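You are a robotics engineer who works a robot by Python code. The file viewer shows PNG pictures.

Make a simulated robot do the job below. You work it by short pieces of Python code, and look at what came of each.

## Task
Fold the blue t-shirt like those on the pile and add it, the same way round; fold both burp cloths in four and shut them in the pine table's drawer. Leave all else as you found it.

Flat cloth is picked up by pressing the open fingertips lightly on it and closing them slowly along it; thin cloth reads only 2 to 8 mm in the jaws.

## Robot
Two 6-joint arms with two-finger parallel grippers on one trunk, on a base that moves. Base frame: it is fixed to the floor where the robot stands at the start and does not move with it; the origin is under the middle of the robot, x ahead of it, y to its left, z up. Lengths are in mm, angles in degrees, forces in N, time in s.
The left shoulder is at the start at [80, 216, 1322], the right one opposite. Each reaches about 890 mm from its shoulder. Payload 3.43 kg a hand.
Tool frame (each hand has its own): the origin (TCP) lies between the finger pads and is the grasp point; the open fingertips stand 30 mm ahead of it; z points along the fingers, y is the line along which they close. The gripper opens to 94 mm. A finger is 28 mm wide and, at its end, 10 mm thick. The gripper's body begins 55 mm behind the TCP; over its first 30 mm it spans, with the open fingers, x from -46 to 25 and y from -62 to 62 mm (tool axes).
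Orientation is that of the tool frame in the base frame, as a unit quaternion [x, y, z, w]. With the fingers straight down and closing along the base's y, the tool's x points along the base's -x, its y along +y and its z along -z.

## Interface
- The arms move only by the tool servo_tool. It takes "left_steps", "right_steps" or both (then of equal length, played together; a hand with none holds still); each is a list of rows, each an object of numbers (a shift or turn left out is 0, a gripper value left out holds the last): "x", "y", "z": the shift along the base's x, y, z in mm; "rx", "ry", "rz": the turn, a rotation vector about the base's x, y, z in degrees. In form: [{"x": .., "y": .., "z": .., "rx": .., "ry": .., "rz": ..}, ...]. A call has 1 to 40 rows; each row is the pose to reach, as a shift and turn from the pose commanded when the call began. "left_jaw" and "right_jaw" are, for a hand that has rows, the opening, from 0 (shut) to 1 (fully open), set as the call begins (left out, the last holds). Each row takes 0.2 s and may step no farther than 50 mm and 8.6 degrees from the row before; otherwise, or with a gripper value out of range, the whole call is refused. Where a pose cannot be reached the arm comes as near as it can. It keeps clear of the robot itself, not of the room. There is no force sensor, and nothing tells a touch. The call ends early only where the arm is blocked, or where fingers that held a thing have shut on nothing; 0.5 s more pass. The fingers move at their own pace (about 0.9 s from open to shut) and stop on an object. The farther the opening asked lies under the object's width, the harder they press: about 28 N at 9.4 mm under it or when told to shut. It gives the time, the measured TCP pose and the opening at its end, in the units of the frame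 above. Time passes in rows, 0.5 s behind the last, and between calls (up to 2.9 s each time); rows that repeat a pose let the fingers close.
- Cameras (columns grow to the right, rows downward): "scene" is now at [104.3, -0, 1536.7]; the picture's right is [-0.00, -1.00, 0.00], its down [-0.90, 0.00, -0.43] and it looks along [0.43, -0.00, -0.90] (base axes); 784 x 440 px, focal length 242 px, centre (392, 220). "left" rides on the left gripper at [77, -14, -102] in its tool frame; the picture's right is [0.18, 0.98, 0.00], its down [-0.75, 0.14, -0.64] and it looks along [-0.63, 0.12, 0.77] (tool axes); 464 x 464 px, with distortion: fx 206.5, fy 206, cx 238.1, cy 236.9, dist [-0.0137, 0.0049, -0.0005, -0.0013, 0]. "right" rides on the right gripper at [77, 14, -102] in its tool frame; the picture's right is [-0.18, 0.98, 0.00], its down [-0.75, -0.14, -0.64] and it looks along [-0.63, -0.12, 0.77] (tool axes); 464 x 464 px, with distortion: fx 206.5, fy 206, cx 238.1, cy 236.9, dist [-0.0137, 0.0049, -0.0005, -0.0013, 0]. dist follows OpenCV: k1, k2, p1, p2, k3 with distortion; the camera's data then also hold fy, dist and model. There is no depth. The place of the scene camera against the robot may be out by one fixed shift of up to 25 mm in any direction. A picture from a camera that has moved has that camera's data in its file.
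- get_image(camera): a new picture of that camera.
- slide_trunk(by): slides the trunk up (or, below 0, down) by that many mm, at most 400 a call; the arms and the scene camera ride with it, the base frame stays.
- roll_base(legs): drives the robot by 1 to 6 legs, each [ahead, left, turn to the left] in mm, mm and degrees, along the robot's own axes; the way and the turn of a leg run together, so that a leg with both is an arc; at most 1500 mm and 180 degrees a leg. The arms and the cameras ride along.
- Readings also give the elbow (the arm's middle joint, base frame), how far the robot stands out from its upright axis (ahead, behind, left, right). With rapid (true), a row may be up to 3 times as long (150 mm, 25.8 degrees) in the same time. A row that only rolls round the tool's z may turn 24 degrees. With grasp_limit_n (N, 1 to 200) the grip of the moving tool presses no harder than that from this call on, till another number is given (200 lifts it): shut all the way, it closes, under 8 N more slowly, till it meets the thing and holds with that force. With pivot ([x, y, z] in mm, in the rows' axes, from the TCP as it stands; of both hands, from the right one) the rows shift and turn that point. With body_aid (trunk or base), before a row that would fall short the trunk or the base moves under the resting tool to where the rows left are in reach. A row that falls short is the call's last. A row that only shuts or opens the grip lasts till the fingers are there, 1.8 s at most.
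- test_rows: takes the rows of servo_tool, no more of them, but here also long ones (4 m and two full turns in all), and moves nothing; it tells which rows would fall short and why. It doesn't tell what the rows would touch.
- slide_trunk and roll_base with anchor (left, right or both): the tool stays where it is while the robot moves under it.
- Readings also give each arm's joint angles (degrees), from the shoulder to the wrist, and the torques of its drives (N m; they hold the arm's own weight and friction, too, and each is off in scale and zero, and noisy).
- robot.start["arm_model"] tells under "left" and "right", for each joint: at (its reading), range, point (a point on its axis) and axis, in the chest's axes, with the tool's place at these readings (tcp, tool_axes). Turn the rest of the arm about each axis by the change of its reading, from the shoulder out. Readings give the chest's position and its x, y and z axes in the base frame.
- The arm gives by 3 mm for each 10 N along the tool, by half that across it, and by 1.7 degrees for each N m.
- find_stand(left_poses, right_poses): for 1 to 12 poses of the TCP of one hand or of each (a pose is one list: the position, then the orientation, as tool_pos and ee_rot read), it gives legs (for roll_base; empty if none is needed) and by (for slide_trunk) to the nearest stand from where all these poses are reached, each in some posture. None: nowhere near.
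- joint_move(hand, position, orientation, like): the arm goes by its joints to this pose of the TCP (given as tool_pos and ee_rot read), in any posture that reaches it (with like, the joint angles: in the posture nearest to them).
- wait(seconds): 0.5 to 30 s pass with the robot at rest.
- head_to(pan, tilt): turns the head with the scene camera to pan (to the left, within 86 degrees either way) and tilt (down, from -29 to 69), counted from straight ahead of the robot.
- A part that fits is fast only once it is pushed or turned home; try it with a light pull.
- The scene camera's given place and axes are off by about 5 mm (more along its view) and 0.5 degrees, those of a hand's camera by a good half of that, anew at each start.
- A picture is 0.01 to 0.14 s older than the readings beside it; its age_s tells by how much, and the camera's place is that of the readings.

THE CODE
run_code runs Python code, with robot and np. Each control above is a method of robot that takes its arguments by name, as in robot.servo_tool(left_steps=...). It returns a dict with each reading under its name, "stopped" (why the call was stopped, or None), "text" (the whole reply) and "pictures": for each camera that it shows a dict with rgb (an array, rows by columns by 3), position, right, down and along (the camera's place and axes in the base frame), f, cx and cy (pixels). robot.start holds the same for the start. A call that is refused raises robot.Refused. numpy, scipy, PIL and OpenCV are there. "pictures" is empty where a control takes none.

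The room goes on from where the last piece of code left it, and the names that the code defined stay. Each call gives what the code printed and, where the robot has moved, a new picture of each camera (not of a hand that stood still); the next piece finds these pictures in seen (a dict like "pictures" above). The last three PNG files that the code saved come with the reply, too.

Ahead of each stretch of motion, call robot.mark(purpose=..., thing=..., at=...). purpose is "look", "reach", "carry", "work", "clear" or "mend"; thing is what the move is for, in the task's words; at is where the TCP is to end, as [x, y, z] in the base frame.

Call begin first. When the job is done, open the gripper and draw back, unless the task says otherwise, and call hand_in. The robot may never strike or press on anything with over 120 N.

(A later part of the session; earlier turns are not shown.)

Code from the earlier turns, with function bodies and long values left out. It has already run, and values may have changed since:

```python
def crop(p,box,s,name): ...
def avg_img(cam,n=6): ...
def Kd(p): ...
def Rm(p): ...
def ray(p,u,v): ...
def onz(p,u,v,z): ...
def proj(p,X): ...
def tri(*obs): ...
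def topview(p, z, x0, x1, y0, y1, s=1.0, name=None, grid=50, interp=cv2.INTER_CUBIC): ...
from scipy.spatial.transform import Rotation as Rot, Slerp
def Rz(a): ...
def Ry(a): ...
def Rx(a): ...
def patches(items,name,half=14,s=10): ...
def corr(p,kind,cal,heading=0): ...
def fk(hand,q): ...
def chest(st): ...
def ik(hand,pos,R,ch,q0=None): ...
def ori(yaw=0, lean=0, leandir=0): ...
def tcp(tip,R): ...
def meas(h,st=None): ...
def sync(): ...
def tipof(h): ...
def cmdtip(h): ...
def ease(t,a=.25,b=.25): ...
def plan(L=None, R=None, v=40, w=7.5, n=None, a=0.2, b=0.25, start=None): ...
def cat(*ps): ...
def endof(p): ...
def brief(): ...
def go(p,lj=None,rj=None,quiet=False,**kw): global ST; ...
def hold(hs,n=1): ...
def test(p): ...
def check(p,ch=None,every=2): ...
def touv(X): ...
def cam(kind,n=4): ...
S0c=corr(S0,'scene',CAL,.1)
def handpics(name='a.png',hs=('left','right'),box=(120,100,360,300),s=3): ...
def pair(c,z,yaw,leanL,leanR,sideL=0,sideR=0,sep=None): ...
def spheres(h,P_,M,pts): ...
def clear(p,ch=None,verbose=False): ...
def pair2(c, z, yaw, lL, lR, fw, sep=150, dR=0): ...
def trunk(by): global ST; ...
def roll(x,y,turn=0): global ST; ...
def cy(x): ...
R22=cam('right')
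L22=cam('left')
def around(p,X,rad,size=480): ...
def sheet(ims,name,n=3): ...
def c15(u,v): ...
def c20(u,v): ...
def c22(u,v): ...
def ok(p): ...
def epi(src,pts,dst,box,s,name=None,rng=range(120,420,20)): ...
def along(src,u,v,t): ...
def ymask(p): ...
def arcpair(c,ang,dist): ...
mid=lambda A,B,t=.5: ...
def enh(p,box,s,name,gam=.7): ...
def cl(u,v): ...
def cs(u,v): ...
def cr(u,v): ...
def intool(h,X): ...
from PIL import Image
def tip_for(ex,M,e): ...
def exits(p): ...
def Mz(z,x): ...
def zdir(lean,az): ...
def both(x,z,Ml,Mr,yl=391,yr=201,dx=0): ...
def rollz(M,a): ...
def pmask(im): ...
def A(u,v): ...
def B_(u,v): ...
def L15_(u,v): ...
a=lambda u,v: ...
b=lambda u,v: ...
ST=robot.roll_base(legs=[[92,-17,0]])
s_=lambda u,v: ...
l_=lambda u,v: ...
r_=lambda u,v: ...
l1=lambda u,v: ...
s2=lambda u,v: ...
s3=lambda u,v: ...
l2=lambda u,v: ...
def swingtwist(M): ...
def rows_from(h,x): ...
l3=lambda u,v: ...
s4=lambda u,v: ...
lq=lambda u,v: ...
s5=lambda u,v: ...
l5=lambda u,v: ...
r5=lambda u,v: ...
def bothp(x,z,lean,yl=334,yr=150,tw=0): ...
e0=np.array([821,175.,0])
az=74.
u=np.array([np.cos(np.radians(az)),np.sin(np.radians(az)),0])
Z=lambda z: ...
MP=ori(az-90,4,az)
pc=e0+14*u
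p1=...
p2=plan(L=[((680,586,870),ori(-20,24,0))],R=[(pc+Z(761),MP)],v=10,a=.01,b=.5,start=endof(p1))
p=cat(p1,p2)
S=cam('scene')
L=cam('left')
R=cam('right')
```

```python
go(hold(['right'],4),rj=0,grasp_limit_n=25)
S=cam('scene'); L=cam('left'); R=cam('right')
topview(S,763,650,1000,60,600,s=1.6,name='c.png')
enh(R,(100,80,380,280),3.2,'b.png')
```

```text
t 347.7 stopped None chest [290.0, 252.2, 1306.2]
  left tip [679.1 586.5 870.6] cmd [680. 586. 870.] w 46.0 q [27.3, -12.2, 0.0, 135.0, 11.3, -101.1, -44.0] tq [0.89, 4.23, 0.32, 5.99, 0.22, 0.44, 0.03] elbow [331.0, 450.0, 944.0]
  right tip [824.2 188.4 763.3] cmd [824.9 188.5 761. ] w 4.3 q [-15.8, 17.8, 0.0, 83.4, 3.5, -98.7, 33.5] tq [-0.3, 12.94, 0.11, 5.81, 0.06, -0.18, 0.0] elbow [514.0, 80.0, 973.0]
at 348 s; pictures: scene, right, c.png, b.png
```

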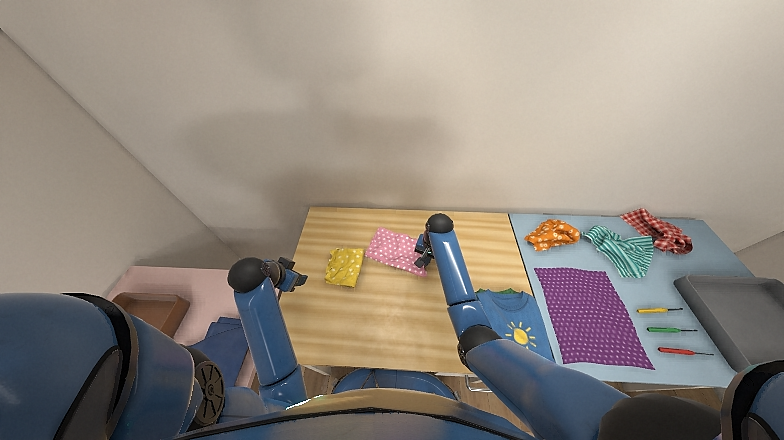

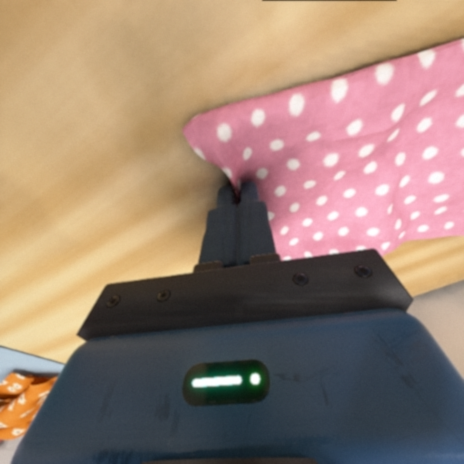

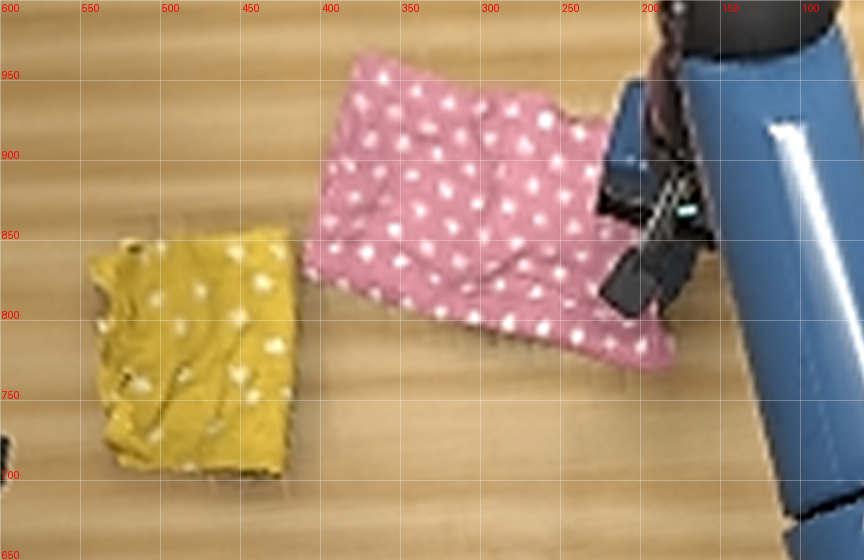

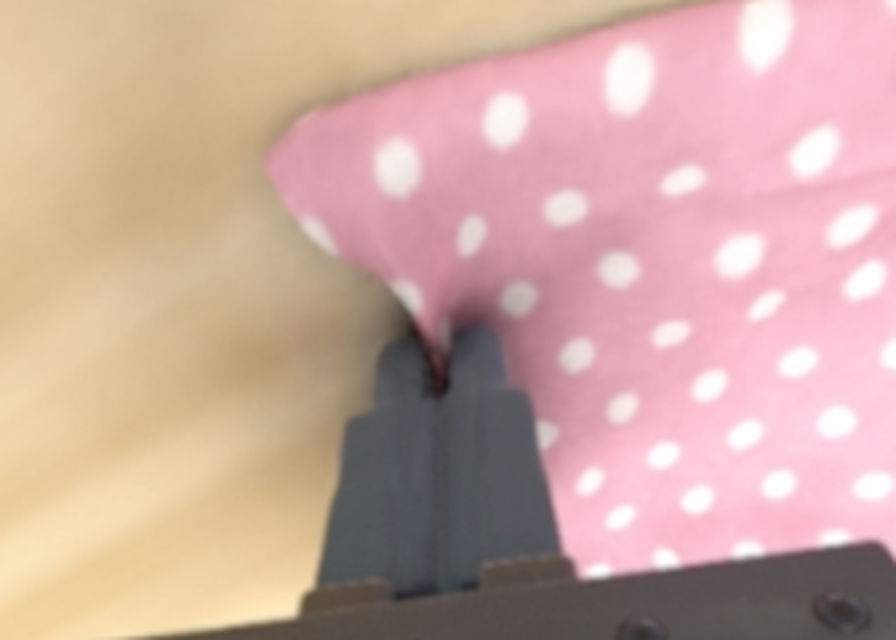

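```python
v_=np.array([u[1],-u[0],0])
W=lambda s,z,lean,lat=0:(e0+s*u+lat*v_+Z(z),ori(az-90,lean,az))
robot.mark(purpose='work',thing='pink burp cloth',at=[float(x) for x in tcp(*W(200,782,-34,7))])
p=plan(R=[W(28,795,10,0),W(66,830,9,2),W(110,846,0,4)],v=20,w=5)
print(len(p['right']),ok(p))
go(p)
S=cam('scene'); L=cam('left'); R=cam('right')
topview(S,763,650,1000,60,600,s=1.6,name='c.png')
enh(R,(100,80,380,280),3.2,'b.png');enh(L,(0,130,220,300),4,'a.png')
```

```text
10 True
t 350.1 stopped None chest [290.2, 252.2, 1306.2]
  left tip [679.3 586.5 870.6] cmd [680. 586. 870.] w 46.0 q [27.3, -12.2, 0.0, 135.0, 11.3, -101.1, -44.0] tq [0.51, 4.84, 0.78, 5.95, 0.22, 0.41, 0.02] elbow [331.0, 450.0, 944.0]
  right tip [854.7 279.5 846.9] cmd [855.2 279.6 846. ] w 4.3 q [-25.7, 32.1, 0.0, 76.0, 0.0, -107.8, 42.8] tq [-0.01, 18.53, 0.1, 7.0, -0.05, -0.12, -0.02] elbow [574.0, 138.0, 1019.0]
at 350 s; pictures: scene, right, c.png, b.png, a.png
```

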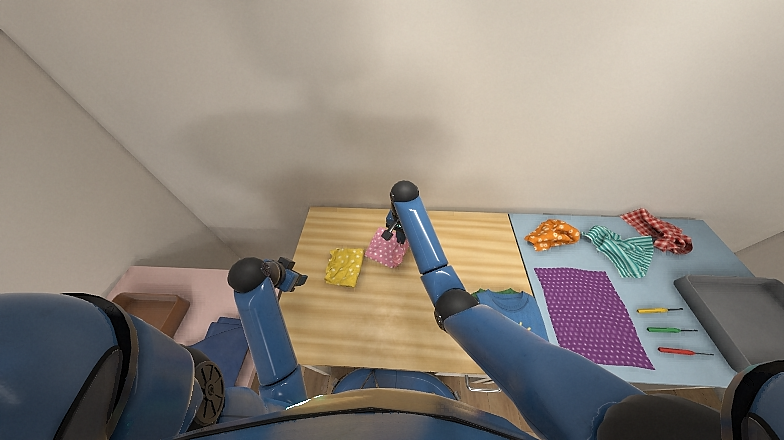

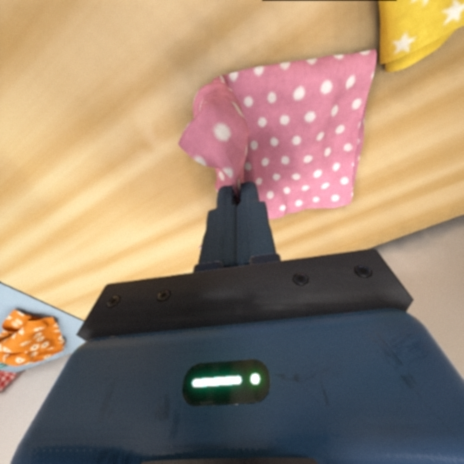

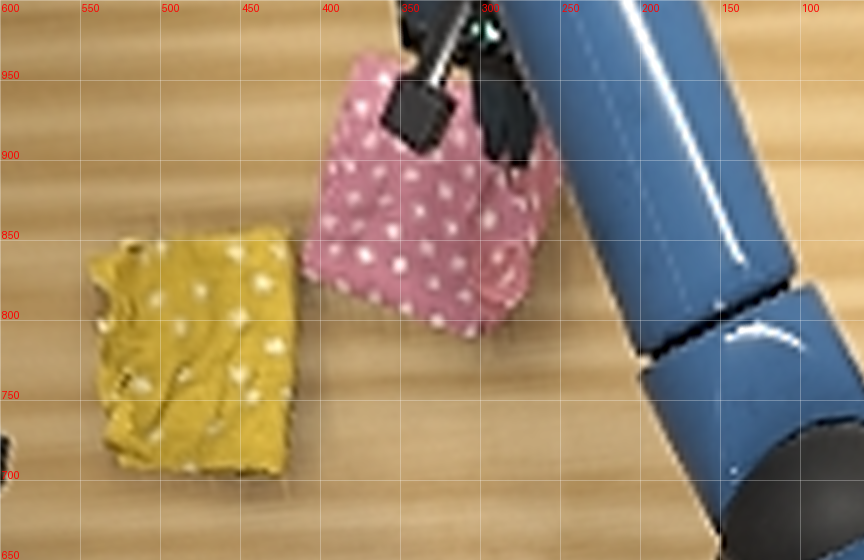

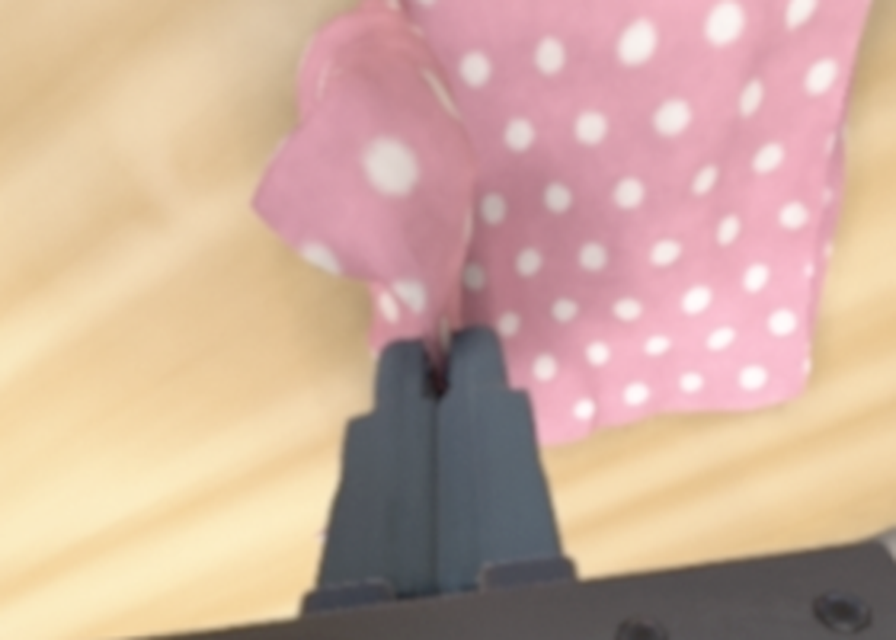

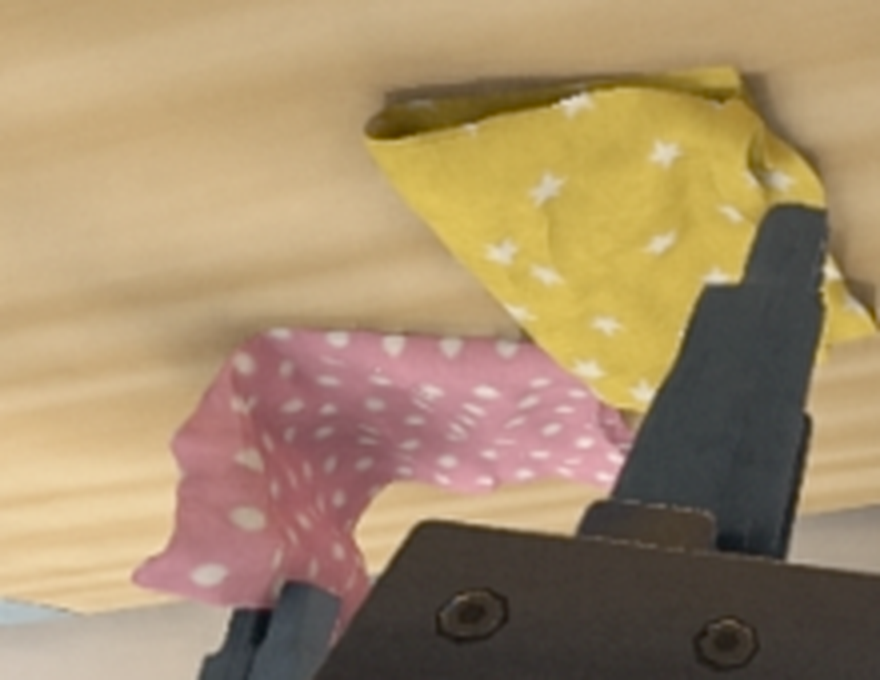

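```python
p=plan(R=[W(160,828,-17,6),W(201,783,-34,8)],v=20,w=5)
print(len(p['right']),ok(p));check(p,every=4)
go(p)
S=cam('scene'); L=cam('left'); R=cam('right')
topview(R,765,760,1020,220,480,s=3.2,name='c.png',grid=20)
enh(R,(80,40,380,280),3,'b.png');enh(L,(0,130,220,300),4,'a.png')
```

```text
right hand would fall short: row 5, 6, 7, 8, 9 (row 5: the arm is stretched; short by 6.0 mm and 2.0 degrees; no clear posture reaches the last pose from here; it does with the base 212.0 mm ahead and 212.0 to the left and the trunk moved by 150.0; with body_aid the robot looks for a place from which the rows are in reach)
9 False
right 0 [857. 284. 875.] q [ -26.   34.    0.   73.   -1. -108.   43.] err 0.0 elbow [ 579.  144. 1025.]
right 4 [876. 345. 851.] q [-35.  62.   0.  12. -12. -89.  53.] err 7.4 elbow [ 647.  234. 1168.]
right 5 [881. 359. 838.] q [-36.  61.   0.  12. -14. -88.  55.] err 28.3 elbow [ 641.  241. 1164.]
right 6 [885. 371. 823.] q [-38.  60.   0.  13. -16. -87.  56.] err 49.7 elbow [ 634.  245. 1158.]
right 7 [888. 380. 812.] q [-38.  59.   0.  12. -18. -86.  57.] err 64.5 elbow [ 629.  248. 1154.]
right 8 [889. 382. 808.] q [-39.  59.   0.  12. -18. -86.  57.] err 69.4 elbow [ 628.  249. 1152.]
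t 351.8 stopped None chest [290.2, 252.0, 1306.2]
  left tip [679.3 586.3 870.6] cmd [680. 586. 870.] w 46.0 q [27.3, -12.2, 0.0, 135.0, 11.3, -101.1, -44.0] tq [0.82, 5.1, 0.69, 6.0, 0.24, 0.47, 0.01] elbow [331.0, 450.0, 944.0]
  right tip [871.9 330.5 825.6] cmd [884.1 366.  783. ] w 4.3 q [-34.1, 60.1, 0.0, 16.5, -11.6, -91.1, 52.5] tq [-0.45, 22.7, 0.04, 6.34, -0.34, -0.45, 0.02] elbow [646.0, 229.0, 1158.0]
at 352 s; pictures: scene, right, c.png, b.png, a.png
```

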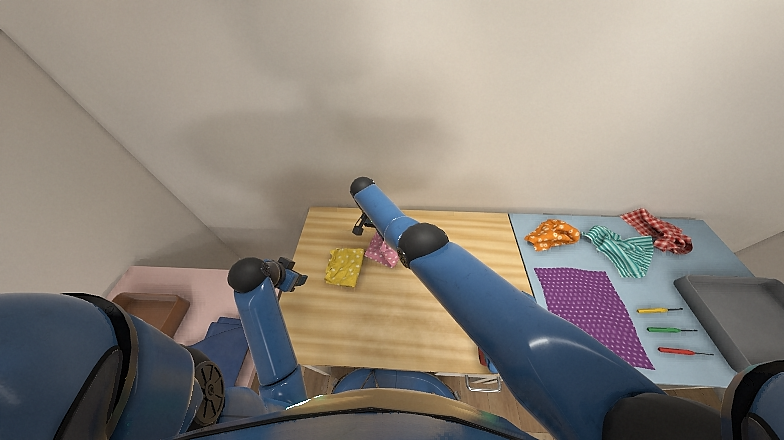

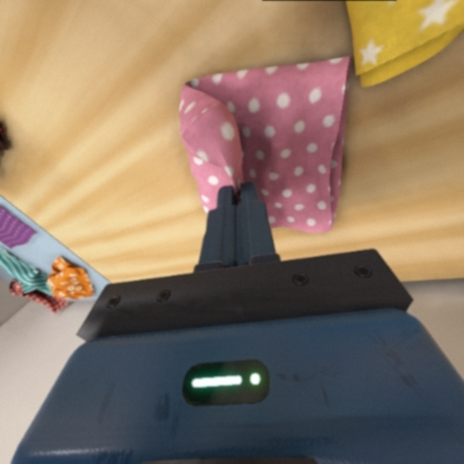

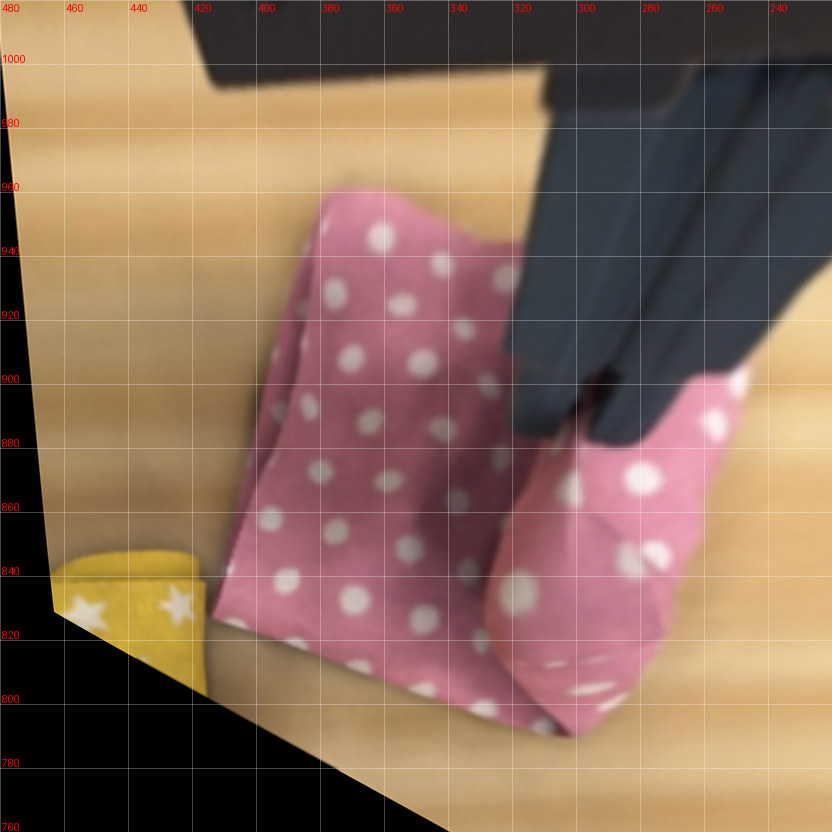

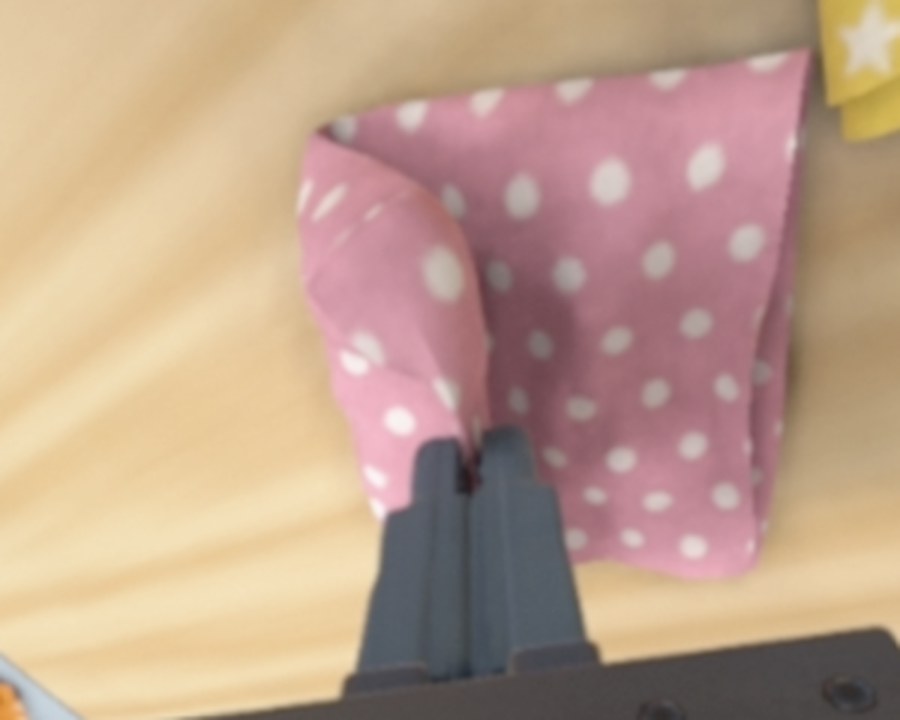

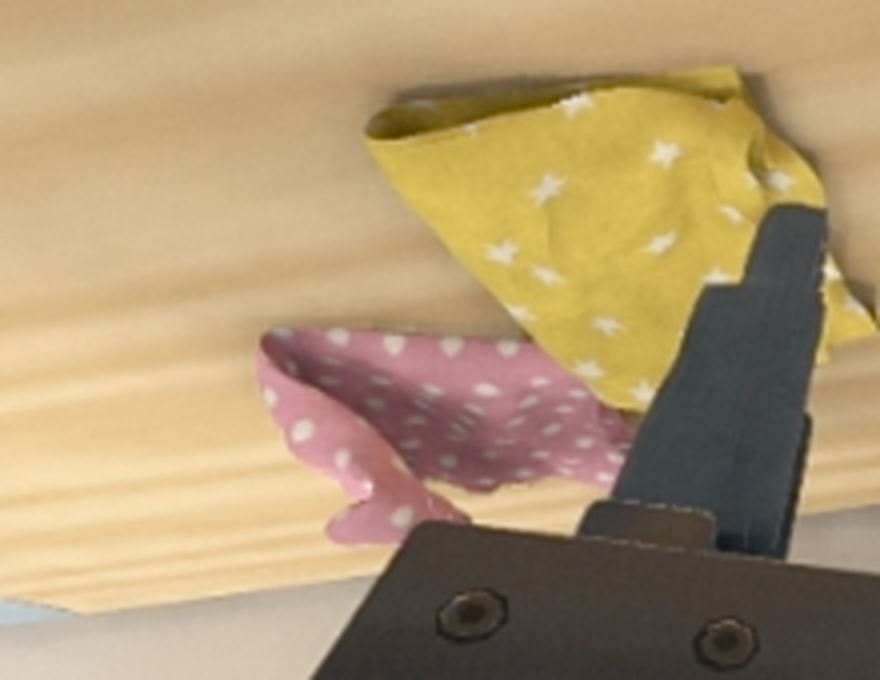

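```python
sync()
print(cmdtip('right'), ST['right_opening'] if 'right_opening' in ST else '')
def W2(s,z,lean,fw,lat=0):
    M=Rot.from_rotvec(-u*np.radians(fw)).as_matrix()@ori(az-90,lean,az)
    return (e0+s*u+lat*v_+Z(z),M)
print(W2(200,780,0,10)[1][:,2], v_)
for lean,fw in((-5,10),(-8,10),(-10,12),(0,5)):
    p=plan(R=[W2(183,808,(lean-13)/2,fw*.6,7),W2(202,781,lean,fw,8)],v=16,w=5)
    print(lean,fw,len(p['right']),ok(p));check(p,every=3)
```

```text
(array([871.9, 330.5, 825.6]), array([[-1. ,  0.3, -0.1],
       [ 0.3,  0.9, -0.3],
       [-0. , -0.3, -0.9]])) 
[ 0.2 -0.  -1. ] [ 1.  -0.3  0. ]
-5 10 6 True
right 0 [875. 342. 852.] q [-34.  56.   0.  25. -11. -94.  52.] err 0.0 elbow [ 636.  223. 1134.]
right 3 [878. 362. 827.] q [-35.  46.   0.  41. -11. -88.  53.] err 0.0 elbow [ 605.  207. 1082.]
right 5 [880. 371. 810.] q [-36.  46.   0.  38. -11. -82.  55.] err 0.0 elbow [ 602.  210. 1080.]
-8 10 6 True
right 0 [875. 343. 852.] q [-34.  56.   0.  24. -11. -93.  52.] err 0.0 elbow [ 637.  224. 1137.]
right 3 [879. 363. 826.] q [-36.  49.   0.  35. -12. -87.  54.] err 0.0 elbow [ 611.  216. 1096.]
right 5 [881. 372. 810.] q [-37.  50.   0.  30. -13. -81.  57.] err 0.0 elbow [ 612.  222. 1102.]
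-10 12 6 True
right 0 [875. 343. 852.] q [-34.  57.   0.  24. -12. -93.  52.] err 0.0 elbow [ 637.  225. 1138.]
right 3 [878. 364. 825.] q [-37.  49.   0.  34. -14. -86.  56.] err 0.0 elbow [ 611.  221. 1099.]
right 5 [880. 374. 810.] q [-38.  52.   0.  26. -16. -79.  59.] err 0.0 elbow [ 614.  230. 1111.]
0 5 6 True
right 0 [875. 342. 853.] q [-34.  56.   0.  26. -11. -94.  52.] err 0.0 elbow [ 636.  221. 1133.]
right 3 [879. 359. 828.] q [-33.  45.   0.  43.  -5. -89.  50.] err 0.0 elbow [ 608.  198. 1078.]
right 5 [882. 368. 811.] q [-33.  44.   0.  42.  -4. -83.  51.] err 0.0 elbow [ 605.  196. 1073.]
at 352 s; pictures: scene
```

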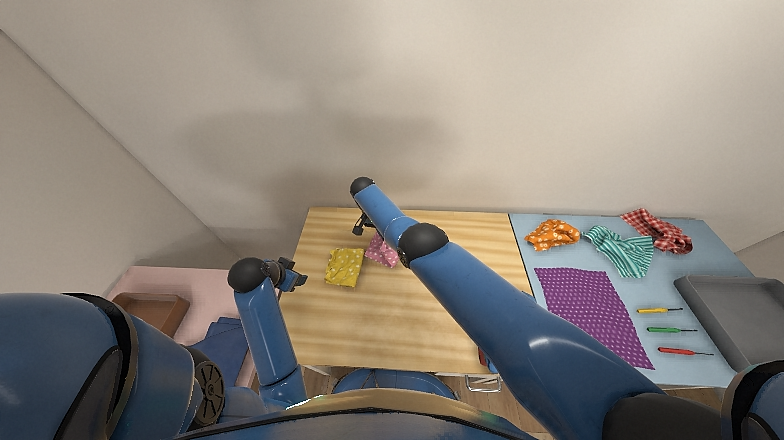

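```python
p=plan(R=[W2(186,808,-10,5,7),W2(207,780,-7,9,8)],v=16,w=5)
assert ok(p)
go(p)
S=cam('scene'); L=cam('left'); R=cam('right')
topview(R,767,760,1020,220,480,s=3.2,name='c.png',grid=20)
enh(R,(60,40,380,280),3,'b.png');enh(L,(0,130,220,300),4,'a.png')
```

```text
t 353.7 stopped None chest [290.3, 252.4, 1306.2]
  left tip [679.4 586.6 870.5] cmd [679.3 586.3 870.6] w 46.0 q [27.3, -12.2, 0.0, 135.0, 11.3, -101.1, -44.0] tq [0.49, 4.26, 0.22, 5.88, 0.24, 0.39, 0.05] elbow [331.0, 450.0, 944.0]
  right tip [884.7 372.2 780.6] cmd [885.7 371.8 780. ] w 4.3 q [-36.5, 51.5, 0.0, 27.3, -11.4, -79.5, 56.0] tq [0.28, 22.28, 0.16, 6.9, -0.12, -0.13, -0.05] elbow [617.0, 225.0, 1110.0]
at 354 s; pictures: scene, right, c.png, b.png, a.png
```

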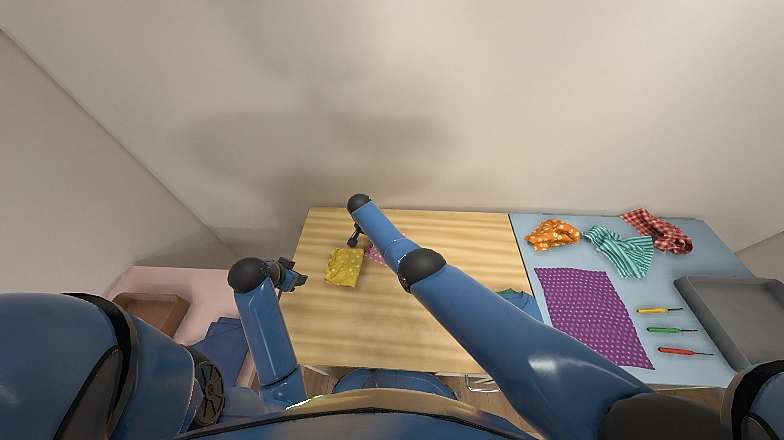

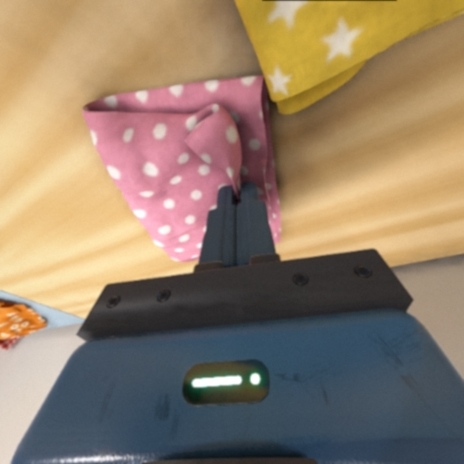

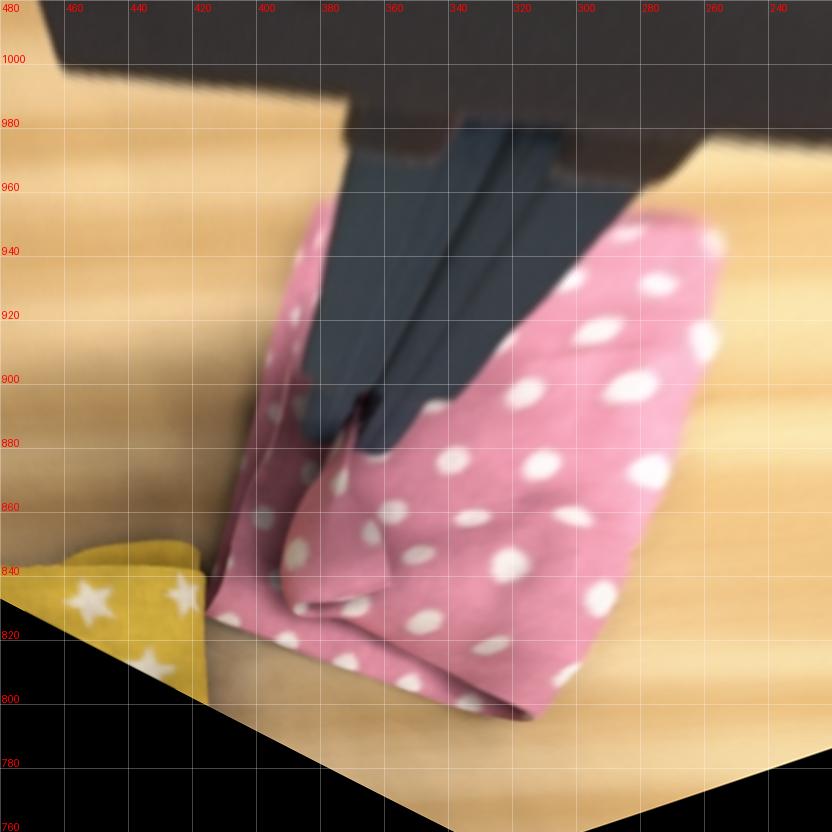

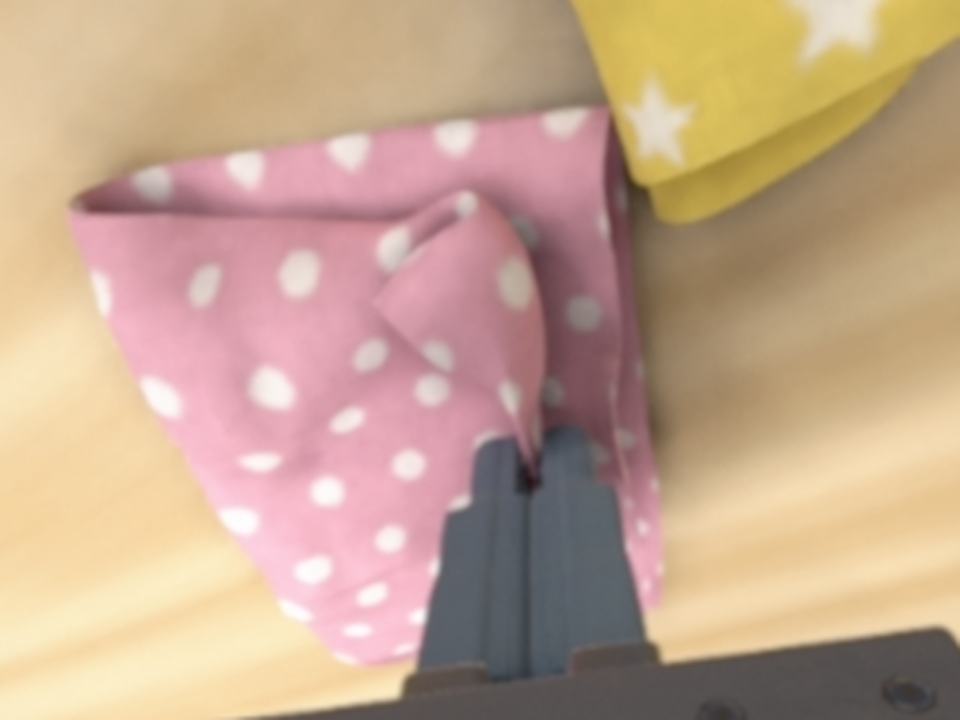

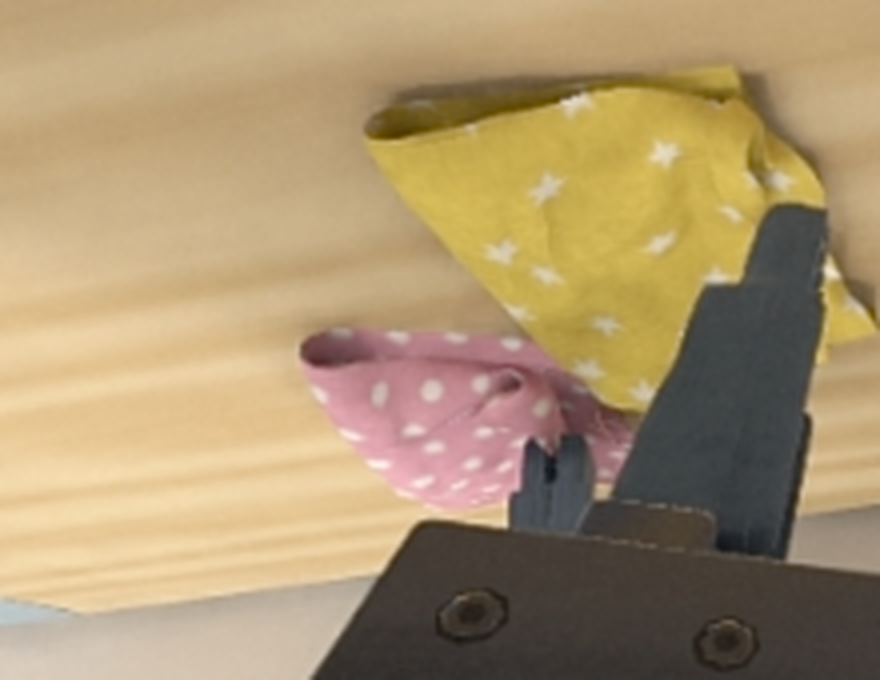

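```python
p2=plan(R=[W2(222,776,0,6,4),W2(252,774,8,3,-5),W2(258,795,11,3,-7),W2(240,845,12,6,-10)],v=12,w=4)
p=cat(hold(['right'],2),p2)
print(len(p['right']));assert ok(p)
check(p,every=3)
robot.mark(purpose='clear',thing='pink burp cloth',at=[float(x) for x in p['right'][-1][0]])
go(p,rj=28)
S=cam('scene'); L=cam('left'); R=cam('right')
topview(R,767,760,1020,220,480,s=3.2,name='c.png',grid=20)
enh(R,(60,40,380,280),3,'b.png');enh(L,(0,130,220,300),4,'a.png')
```

```text
16
right 0 [882. 377. 809.] q [-36.  52.   0.  27. -12. -79.  56.] err 0.0 elbow [ 618.  225. 1110.]
right 3 [883. 380. 808.] q [-36.  50.   0.  30.  -9. -79.  55.] err 0.0 elbow [ 615.  219. 1103.]
right 6 [883. 407. 804.] q [-35.  49.   0.  31.  -0. -74.  52.] err 0.0 elbow [ 616.  214. 1099.]
right 9 [882. 420. 827.] q [-34.  45.   0.  43.   5. -77.  51.] err 0.0 elbow [ 603.  202. 1076.]
right 12 [877. 412. 860.] q [-35.  40.   0.  57.   3. -85.  51.] err 0.0 elbow [ 588.  191. 1055.]
right 15 [873. 403. 874.] q [-34.  38.   0.  63.   3. -89.  51.] err 0.0 elbow [ 581.  185. 1045.]
t 357.7 stopped None chest [290.2, 252.3, 1306.2]
  left tip [679.3 586.5 870.6] cmd [679.3 586.3 870.6] w 46.0 q [27.4, -12.2, 0.0, 135.0, 11.3, -101.2, -44.0] tq [0.33, 4.08, 0.34, 6.18, 0.17, 0.44, 0.03] elbow [331.0, 450.0, 944.0]
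  right tip [876.6 408.6 845.1] cmd [877.5 408.5 845. ] w 28.1 q [-34.3, 38.1, 0.0, 63.9, 3.0, -88.9, 50.9] tq [-0.42, 21.1, 0.08, 6.88, 0.0, 0.29, 0.03] elbow [580.0, 184.0, 1044.0]
at 358 s; pictures: scene, right, c.png, b.png, a.png
```

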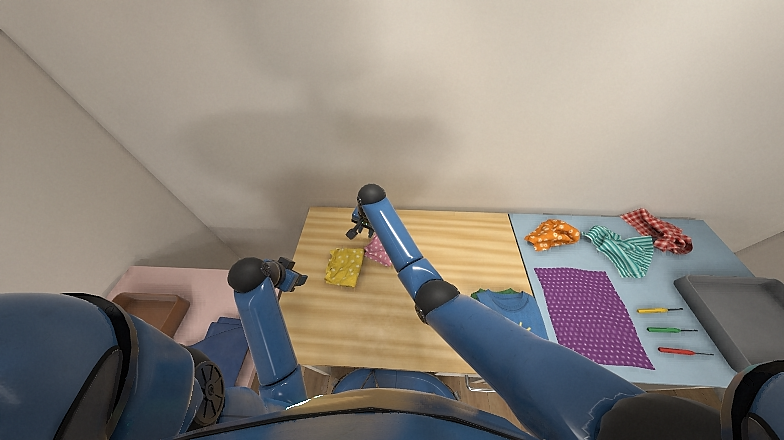

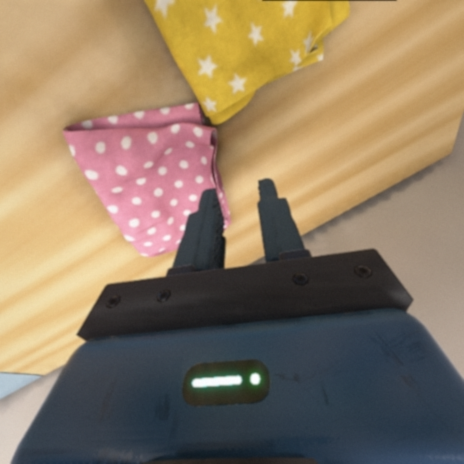

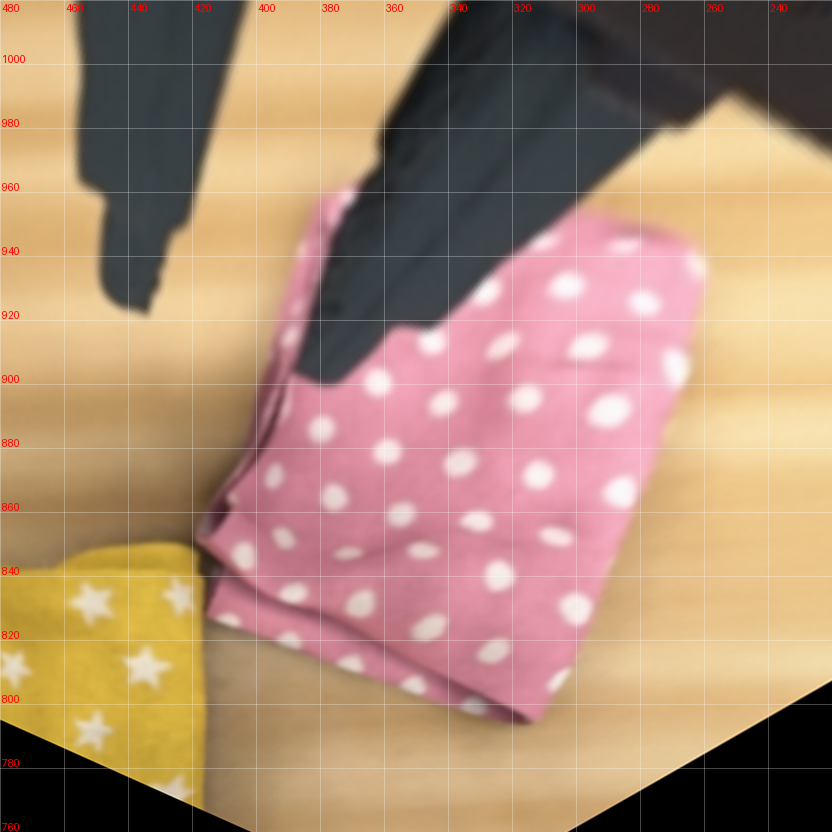

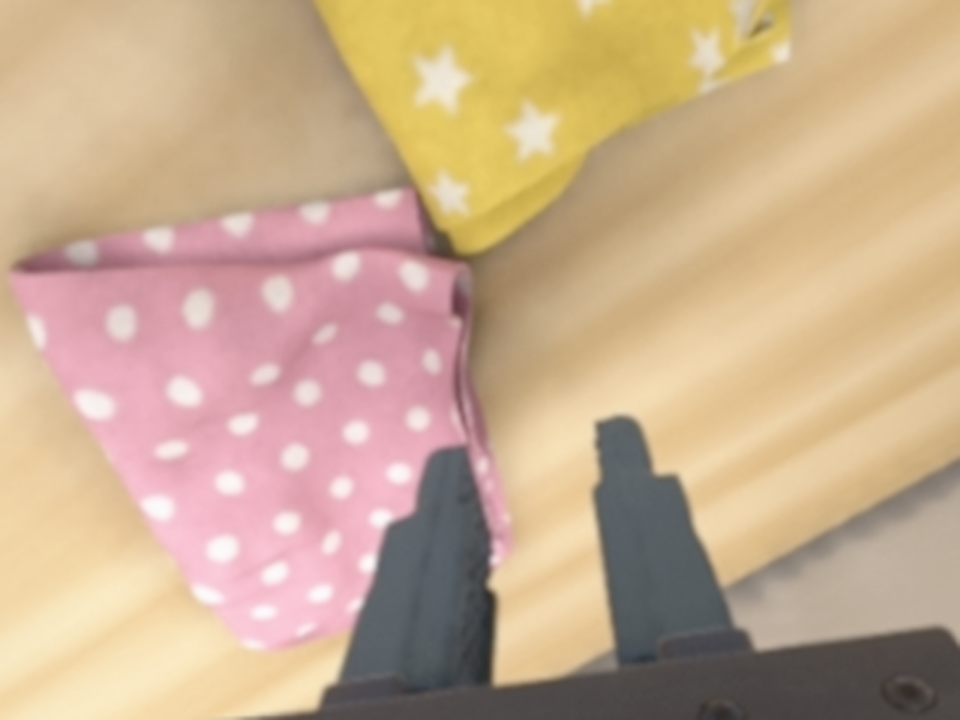

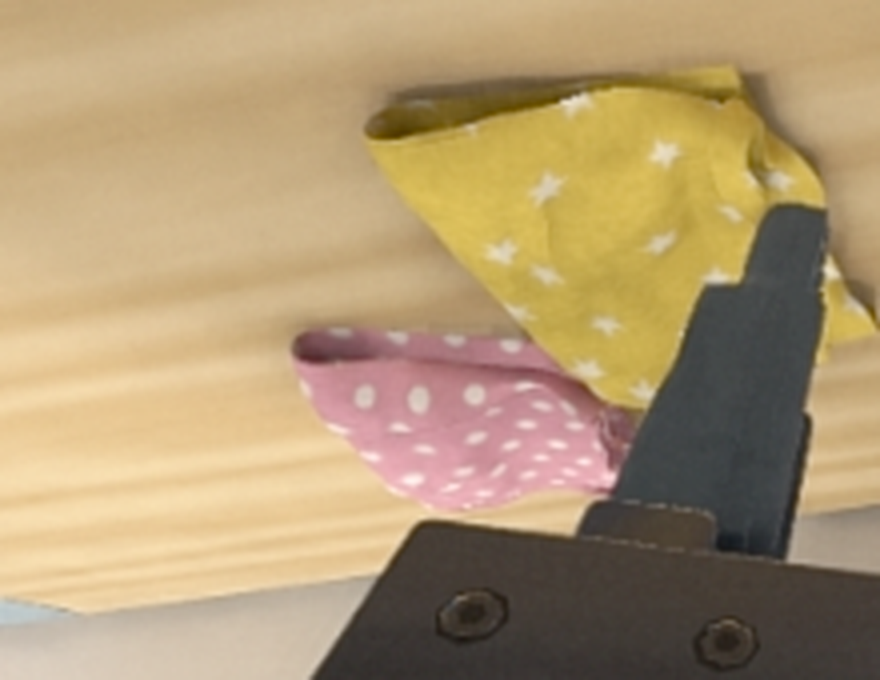

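```python
Spk=S;Rpk=R;Lpk=L
for n in ('L22','R22','S22','S20','S0c','S'):
    P_=globals()[n];print(n,np.round(P_['position']),np.round(proj(P_,np.array([460,0,722.]))))
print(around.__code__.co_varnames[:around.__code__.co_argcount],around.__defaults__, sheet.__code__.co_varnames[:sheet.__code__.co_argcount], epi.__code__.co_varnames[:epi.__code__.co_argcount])
enh(S,(440,345,560,410),8,'a.png')
Image.fromarray(L22['rgb']).resize((928,928),Image.BICUBIC).save('b.png')
Image.fromarray(R22['rgb']).resize((928,928),Image.BICUBIC).save('c.png')
```

```text
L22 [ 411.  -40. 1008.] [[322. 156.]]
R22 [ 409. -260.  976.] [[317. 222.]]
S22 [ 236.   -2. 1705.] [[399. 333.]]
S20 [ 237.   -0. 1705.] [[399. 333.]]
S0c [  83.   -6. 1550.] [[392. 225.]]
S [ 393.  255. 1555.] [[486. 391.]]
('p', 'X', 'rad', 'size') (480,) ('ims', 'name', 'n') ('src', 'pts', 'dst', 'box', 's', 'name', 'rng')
at 358 s; pictures: a.png, b.png, c.png
```

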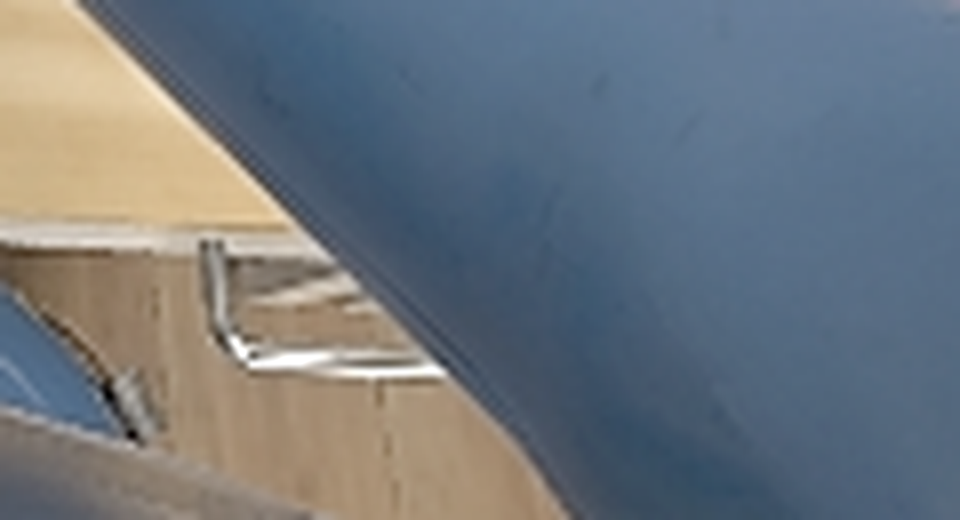

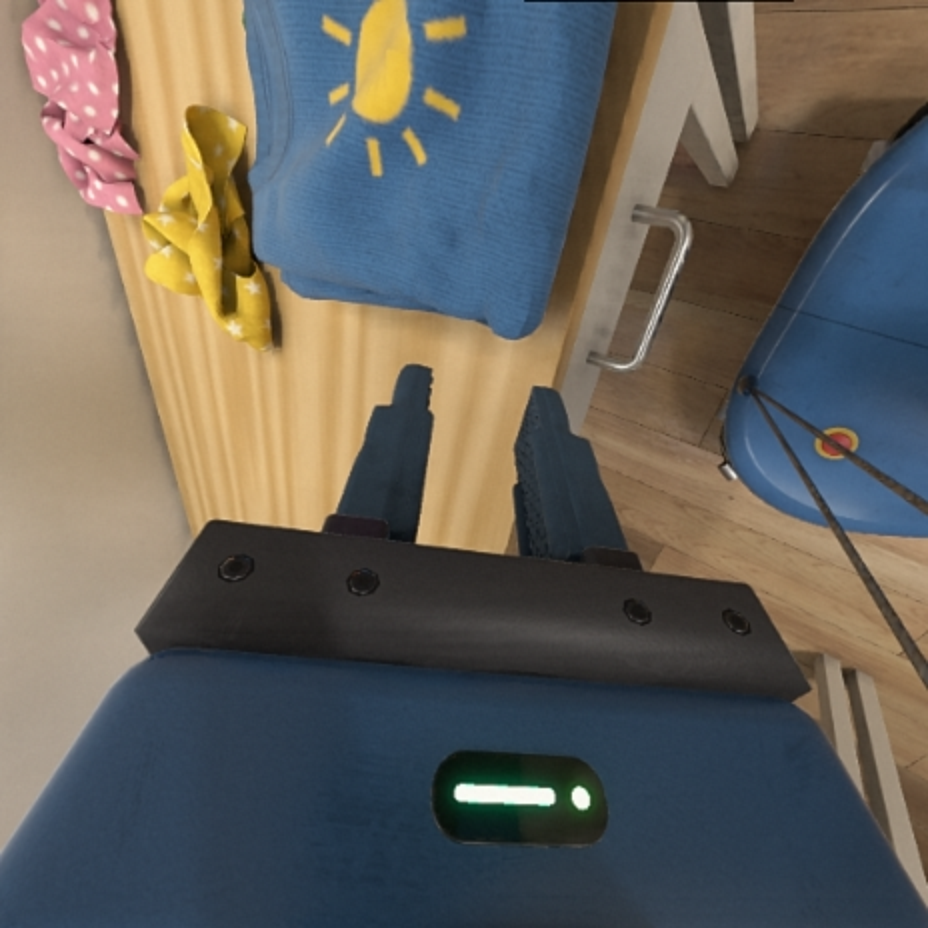

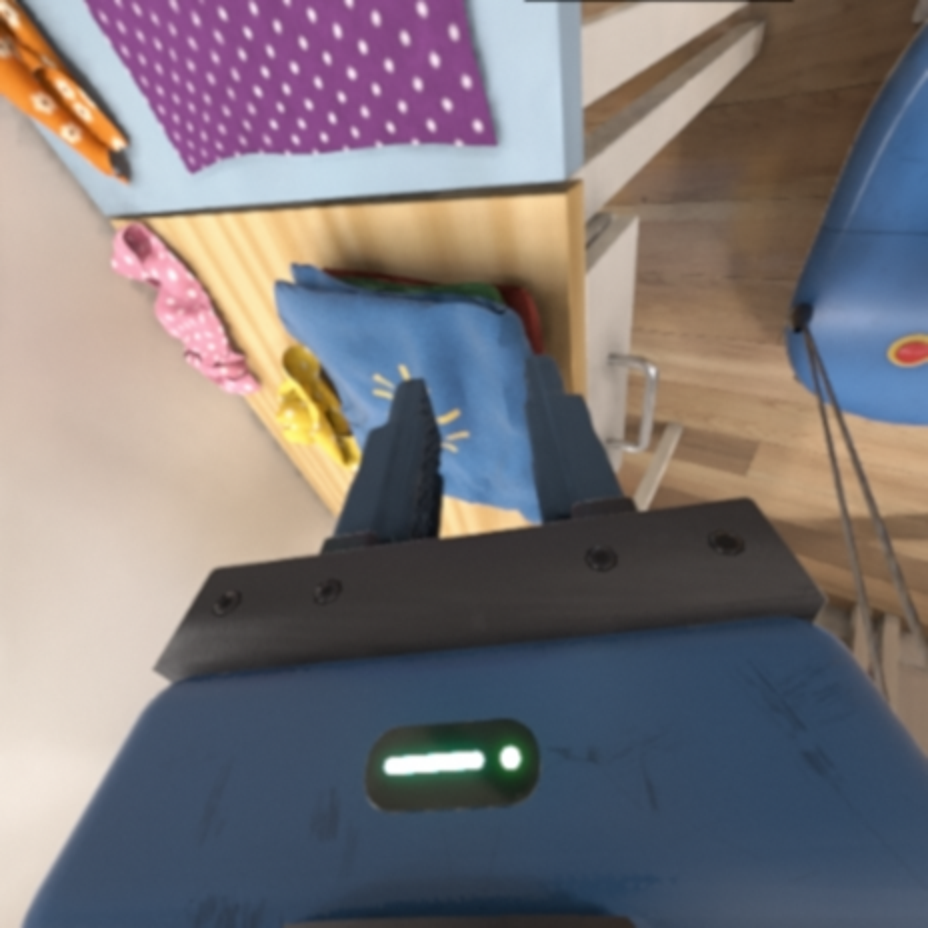

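```python
o=lambda P_,a,b:(P_,a/2-.25,b/2-.25)
for n,(a,b) in dict(rroot=((634,213),(610,360)),rcorn=((684,228),(651,368)),lroot=((590,359),(609,446)),lcorn=((632,366),(643,447))).items():
    X,e=tri(o(L22,*a),o(R22,*b));print(n,np.round(X,1),e,np.round(proj(S,X),1),np.round(proj(S0c,X),1))
print('S lcorn',440+238/8,345+355/8,'lroot',440+212/8,345+243/8)
enh(S0c,(330,190,460,250),7,'a.png')
enh(R22,(270,80,370,250),5,'b.png')
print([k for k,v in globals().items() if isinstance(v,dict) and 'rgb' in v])
```

```text
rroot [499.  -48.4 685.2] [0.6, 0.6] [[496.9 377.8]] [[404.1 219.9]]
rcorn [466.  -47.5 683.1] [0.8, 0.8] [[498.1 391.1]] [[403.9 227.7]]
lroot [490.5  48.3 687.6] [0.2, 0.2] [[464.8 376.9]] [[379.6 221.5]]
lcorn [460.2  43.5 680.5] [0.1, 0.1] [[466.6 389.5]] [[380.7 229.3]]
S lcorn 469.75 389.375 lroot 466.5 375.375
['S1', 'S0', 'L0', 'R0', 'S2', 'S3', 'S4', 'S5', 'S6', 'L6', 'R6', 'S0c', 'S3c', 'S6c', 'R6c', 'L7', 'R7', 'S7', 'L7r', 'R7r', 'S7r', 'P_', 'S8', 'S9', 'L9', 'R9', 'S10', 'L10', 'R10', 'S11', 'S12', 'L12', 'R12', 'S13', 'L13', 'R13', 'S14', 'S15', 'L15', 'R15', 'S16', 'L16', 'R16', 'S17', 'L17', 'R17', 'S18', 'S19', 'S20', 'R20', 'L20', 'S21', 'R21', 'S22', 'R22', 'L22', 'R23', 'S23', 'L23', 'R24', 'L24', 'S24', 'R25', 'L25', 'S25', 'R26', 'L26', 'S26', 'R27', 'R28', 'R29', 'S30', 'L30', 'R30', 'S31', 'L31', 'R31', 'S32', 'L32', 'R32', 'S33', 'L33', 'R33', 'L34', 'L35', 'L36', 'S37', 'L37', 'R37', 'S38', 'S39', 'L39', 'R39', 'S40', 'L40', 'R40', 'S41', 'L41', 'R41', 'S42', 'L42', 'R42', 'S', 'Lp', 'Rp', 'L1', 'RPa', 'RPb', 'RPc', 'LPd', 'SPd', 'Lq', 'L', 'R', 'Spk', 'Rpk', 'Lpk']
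at 358 s; pictures: a.png, b.png
```

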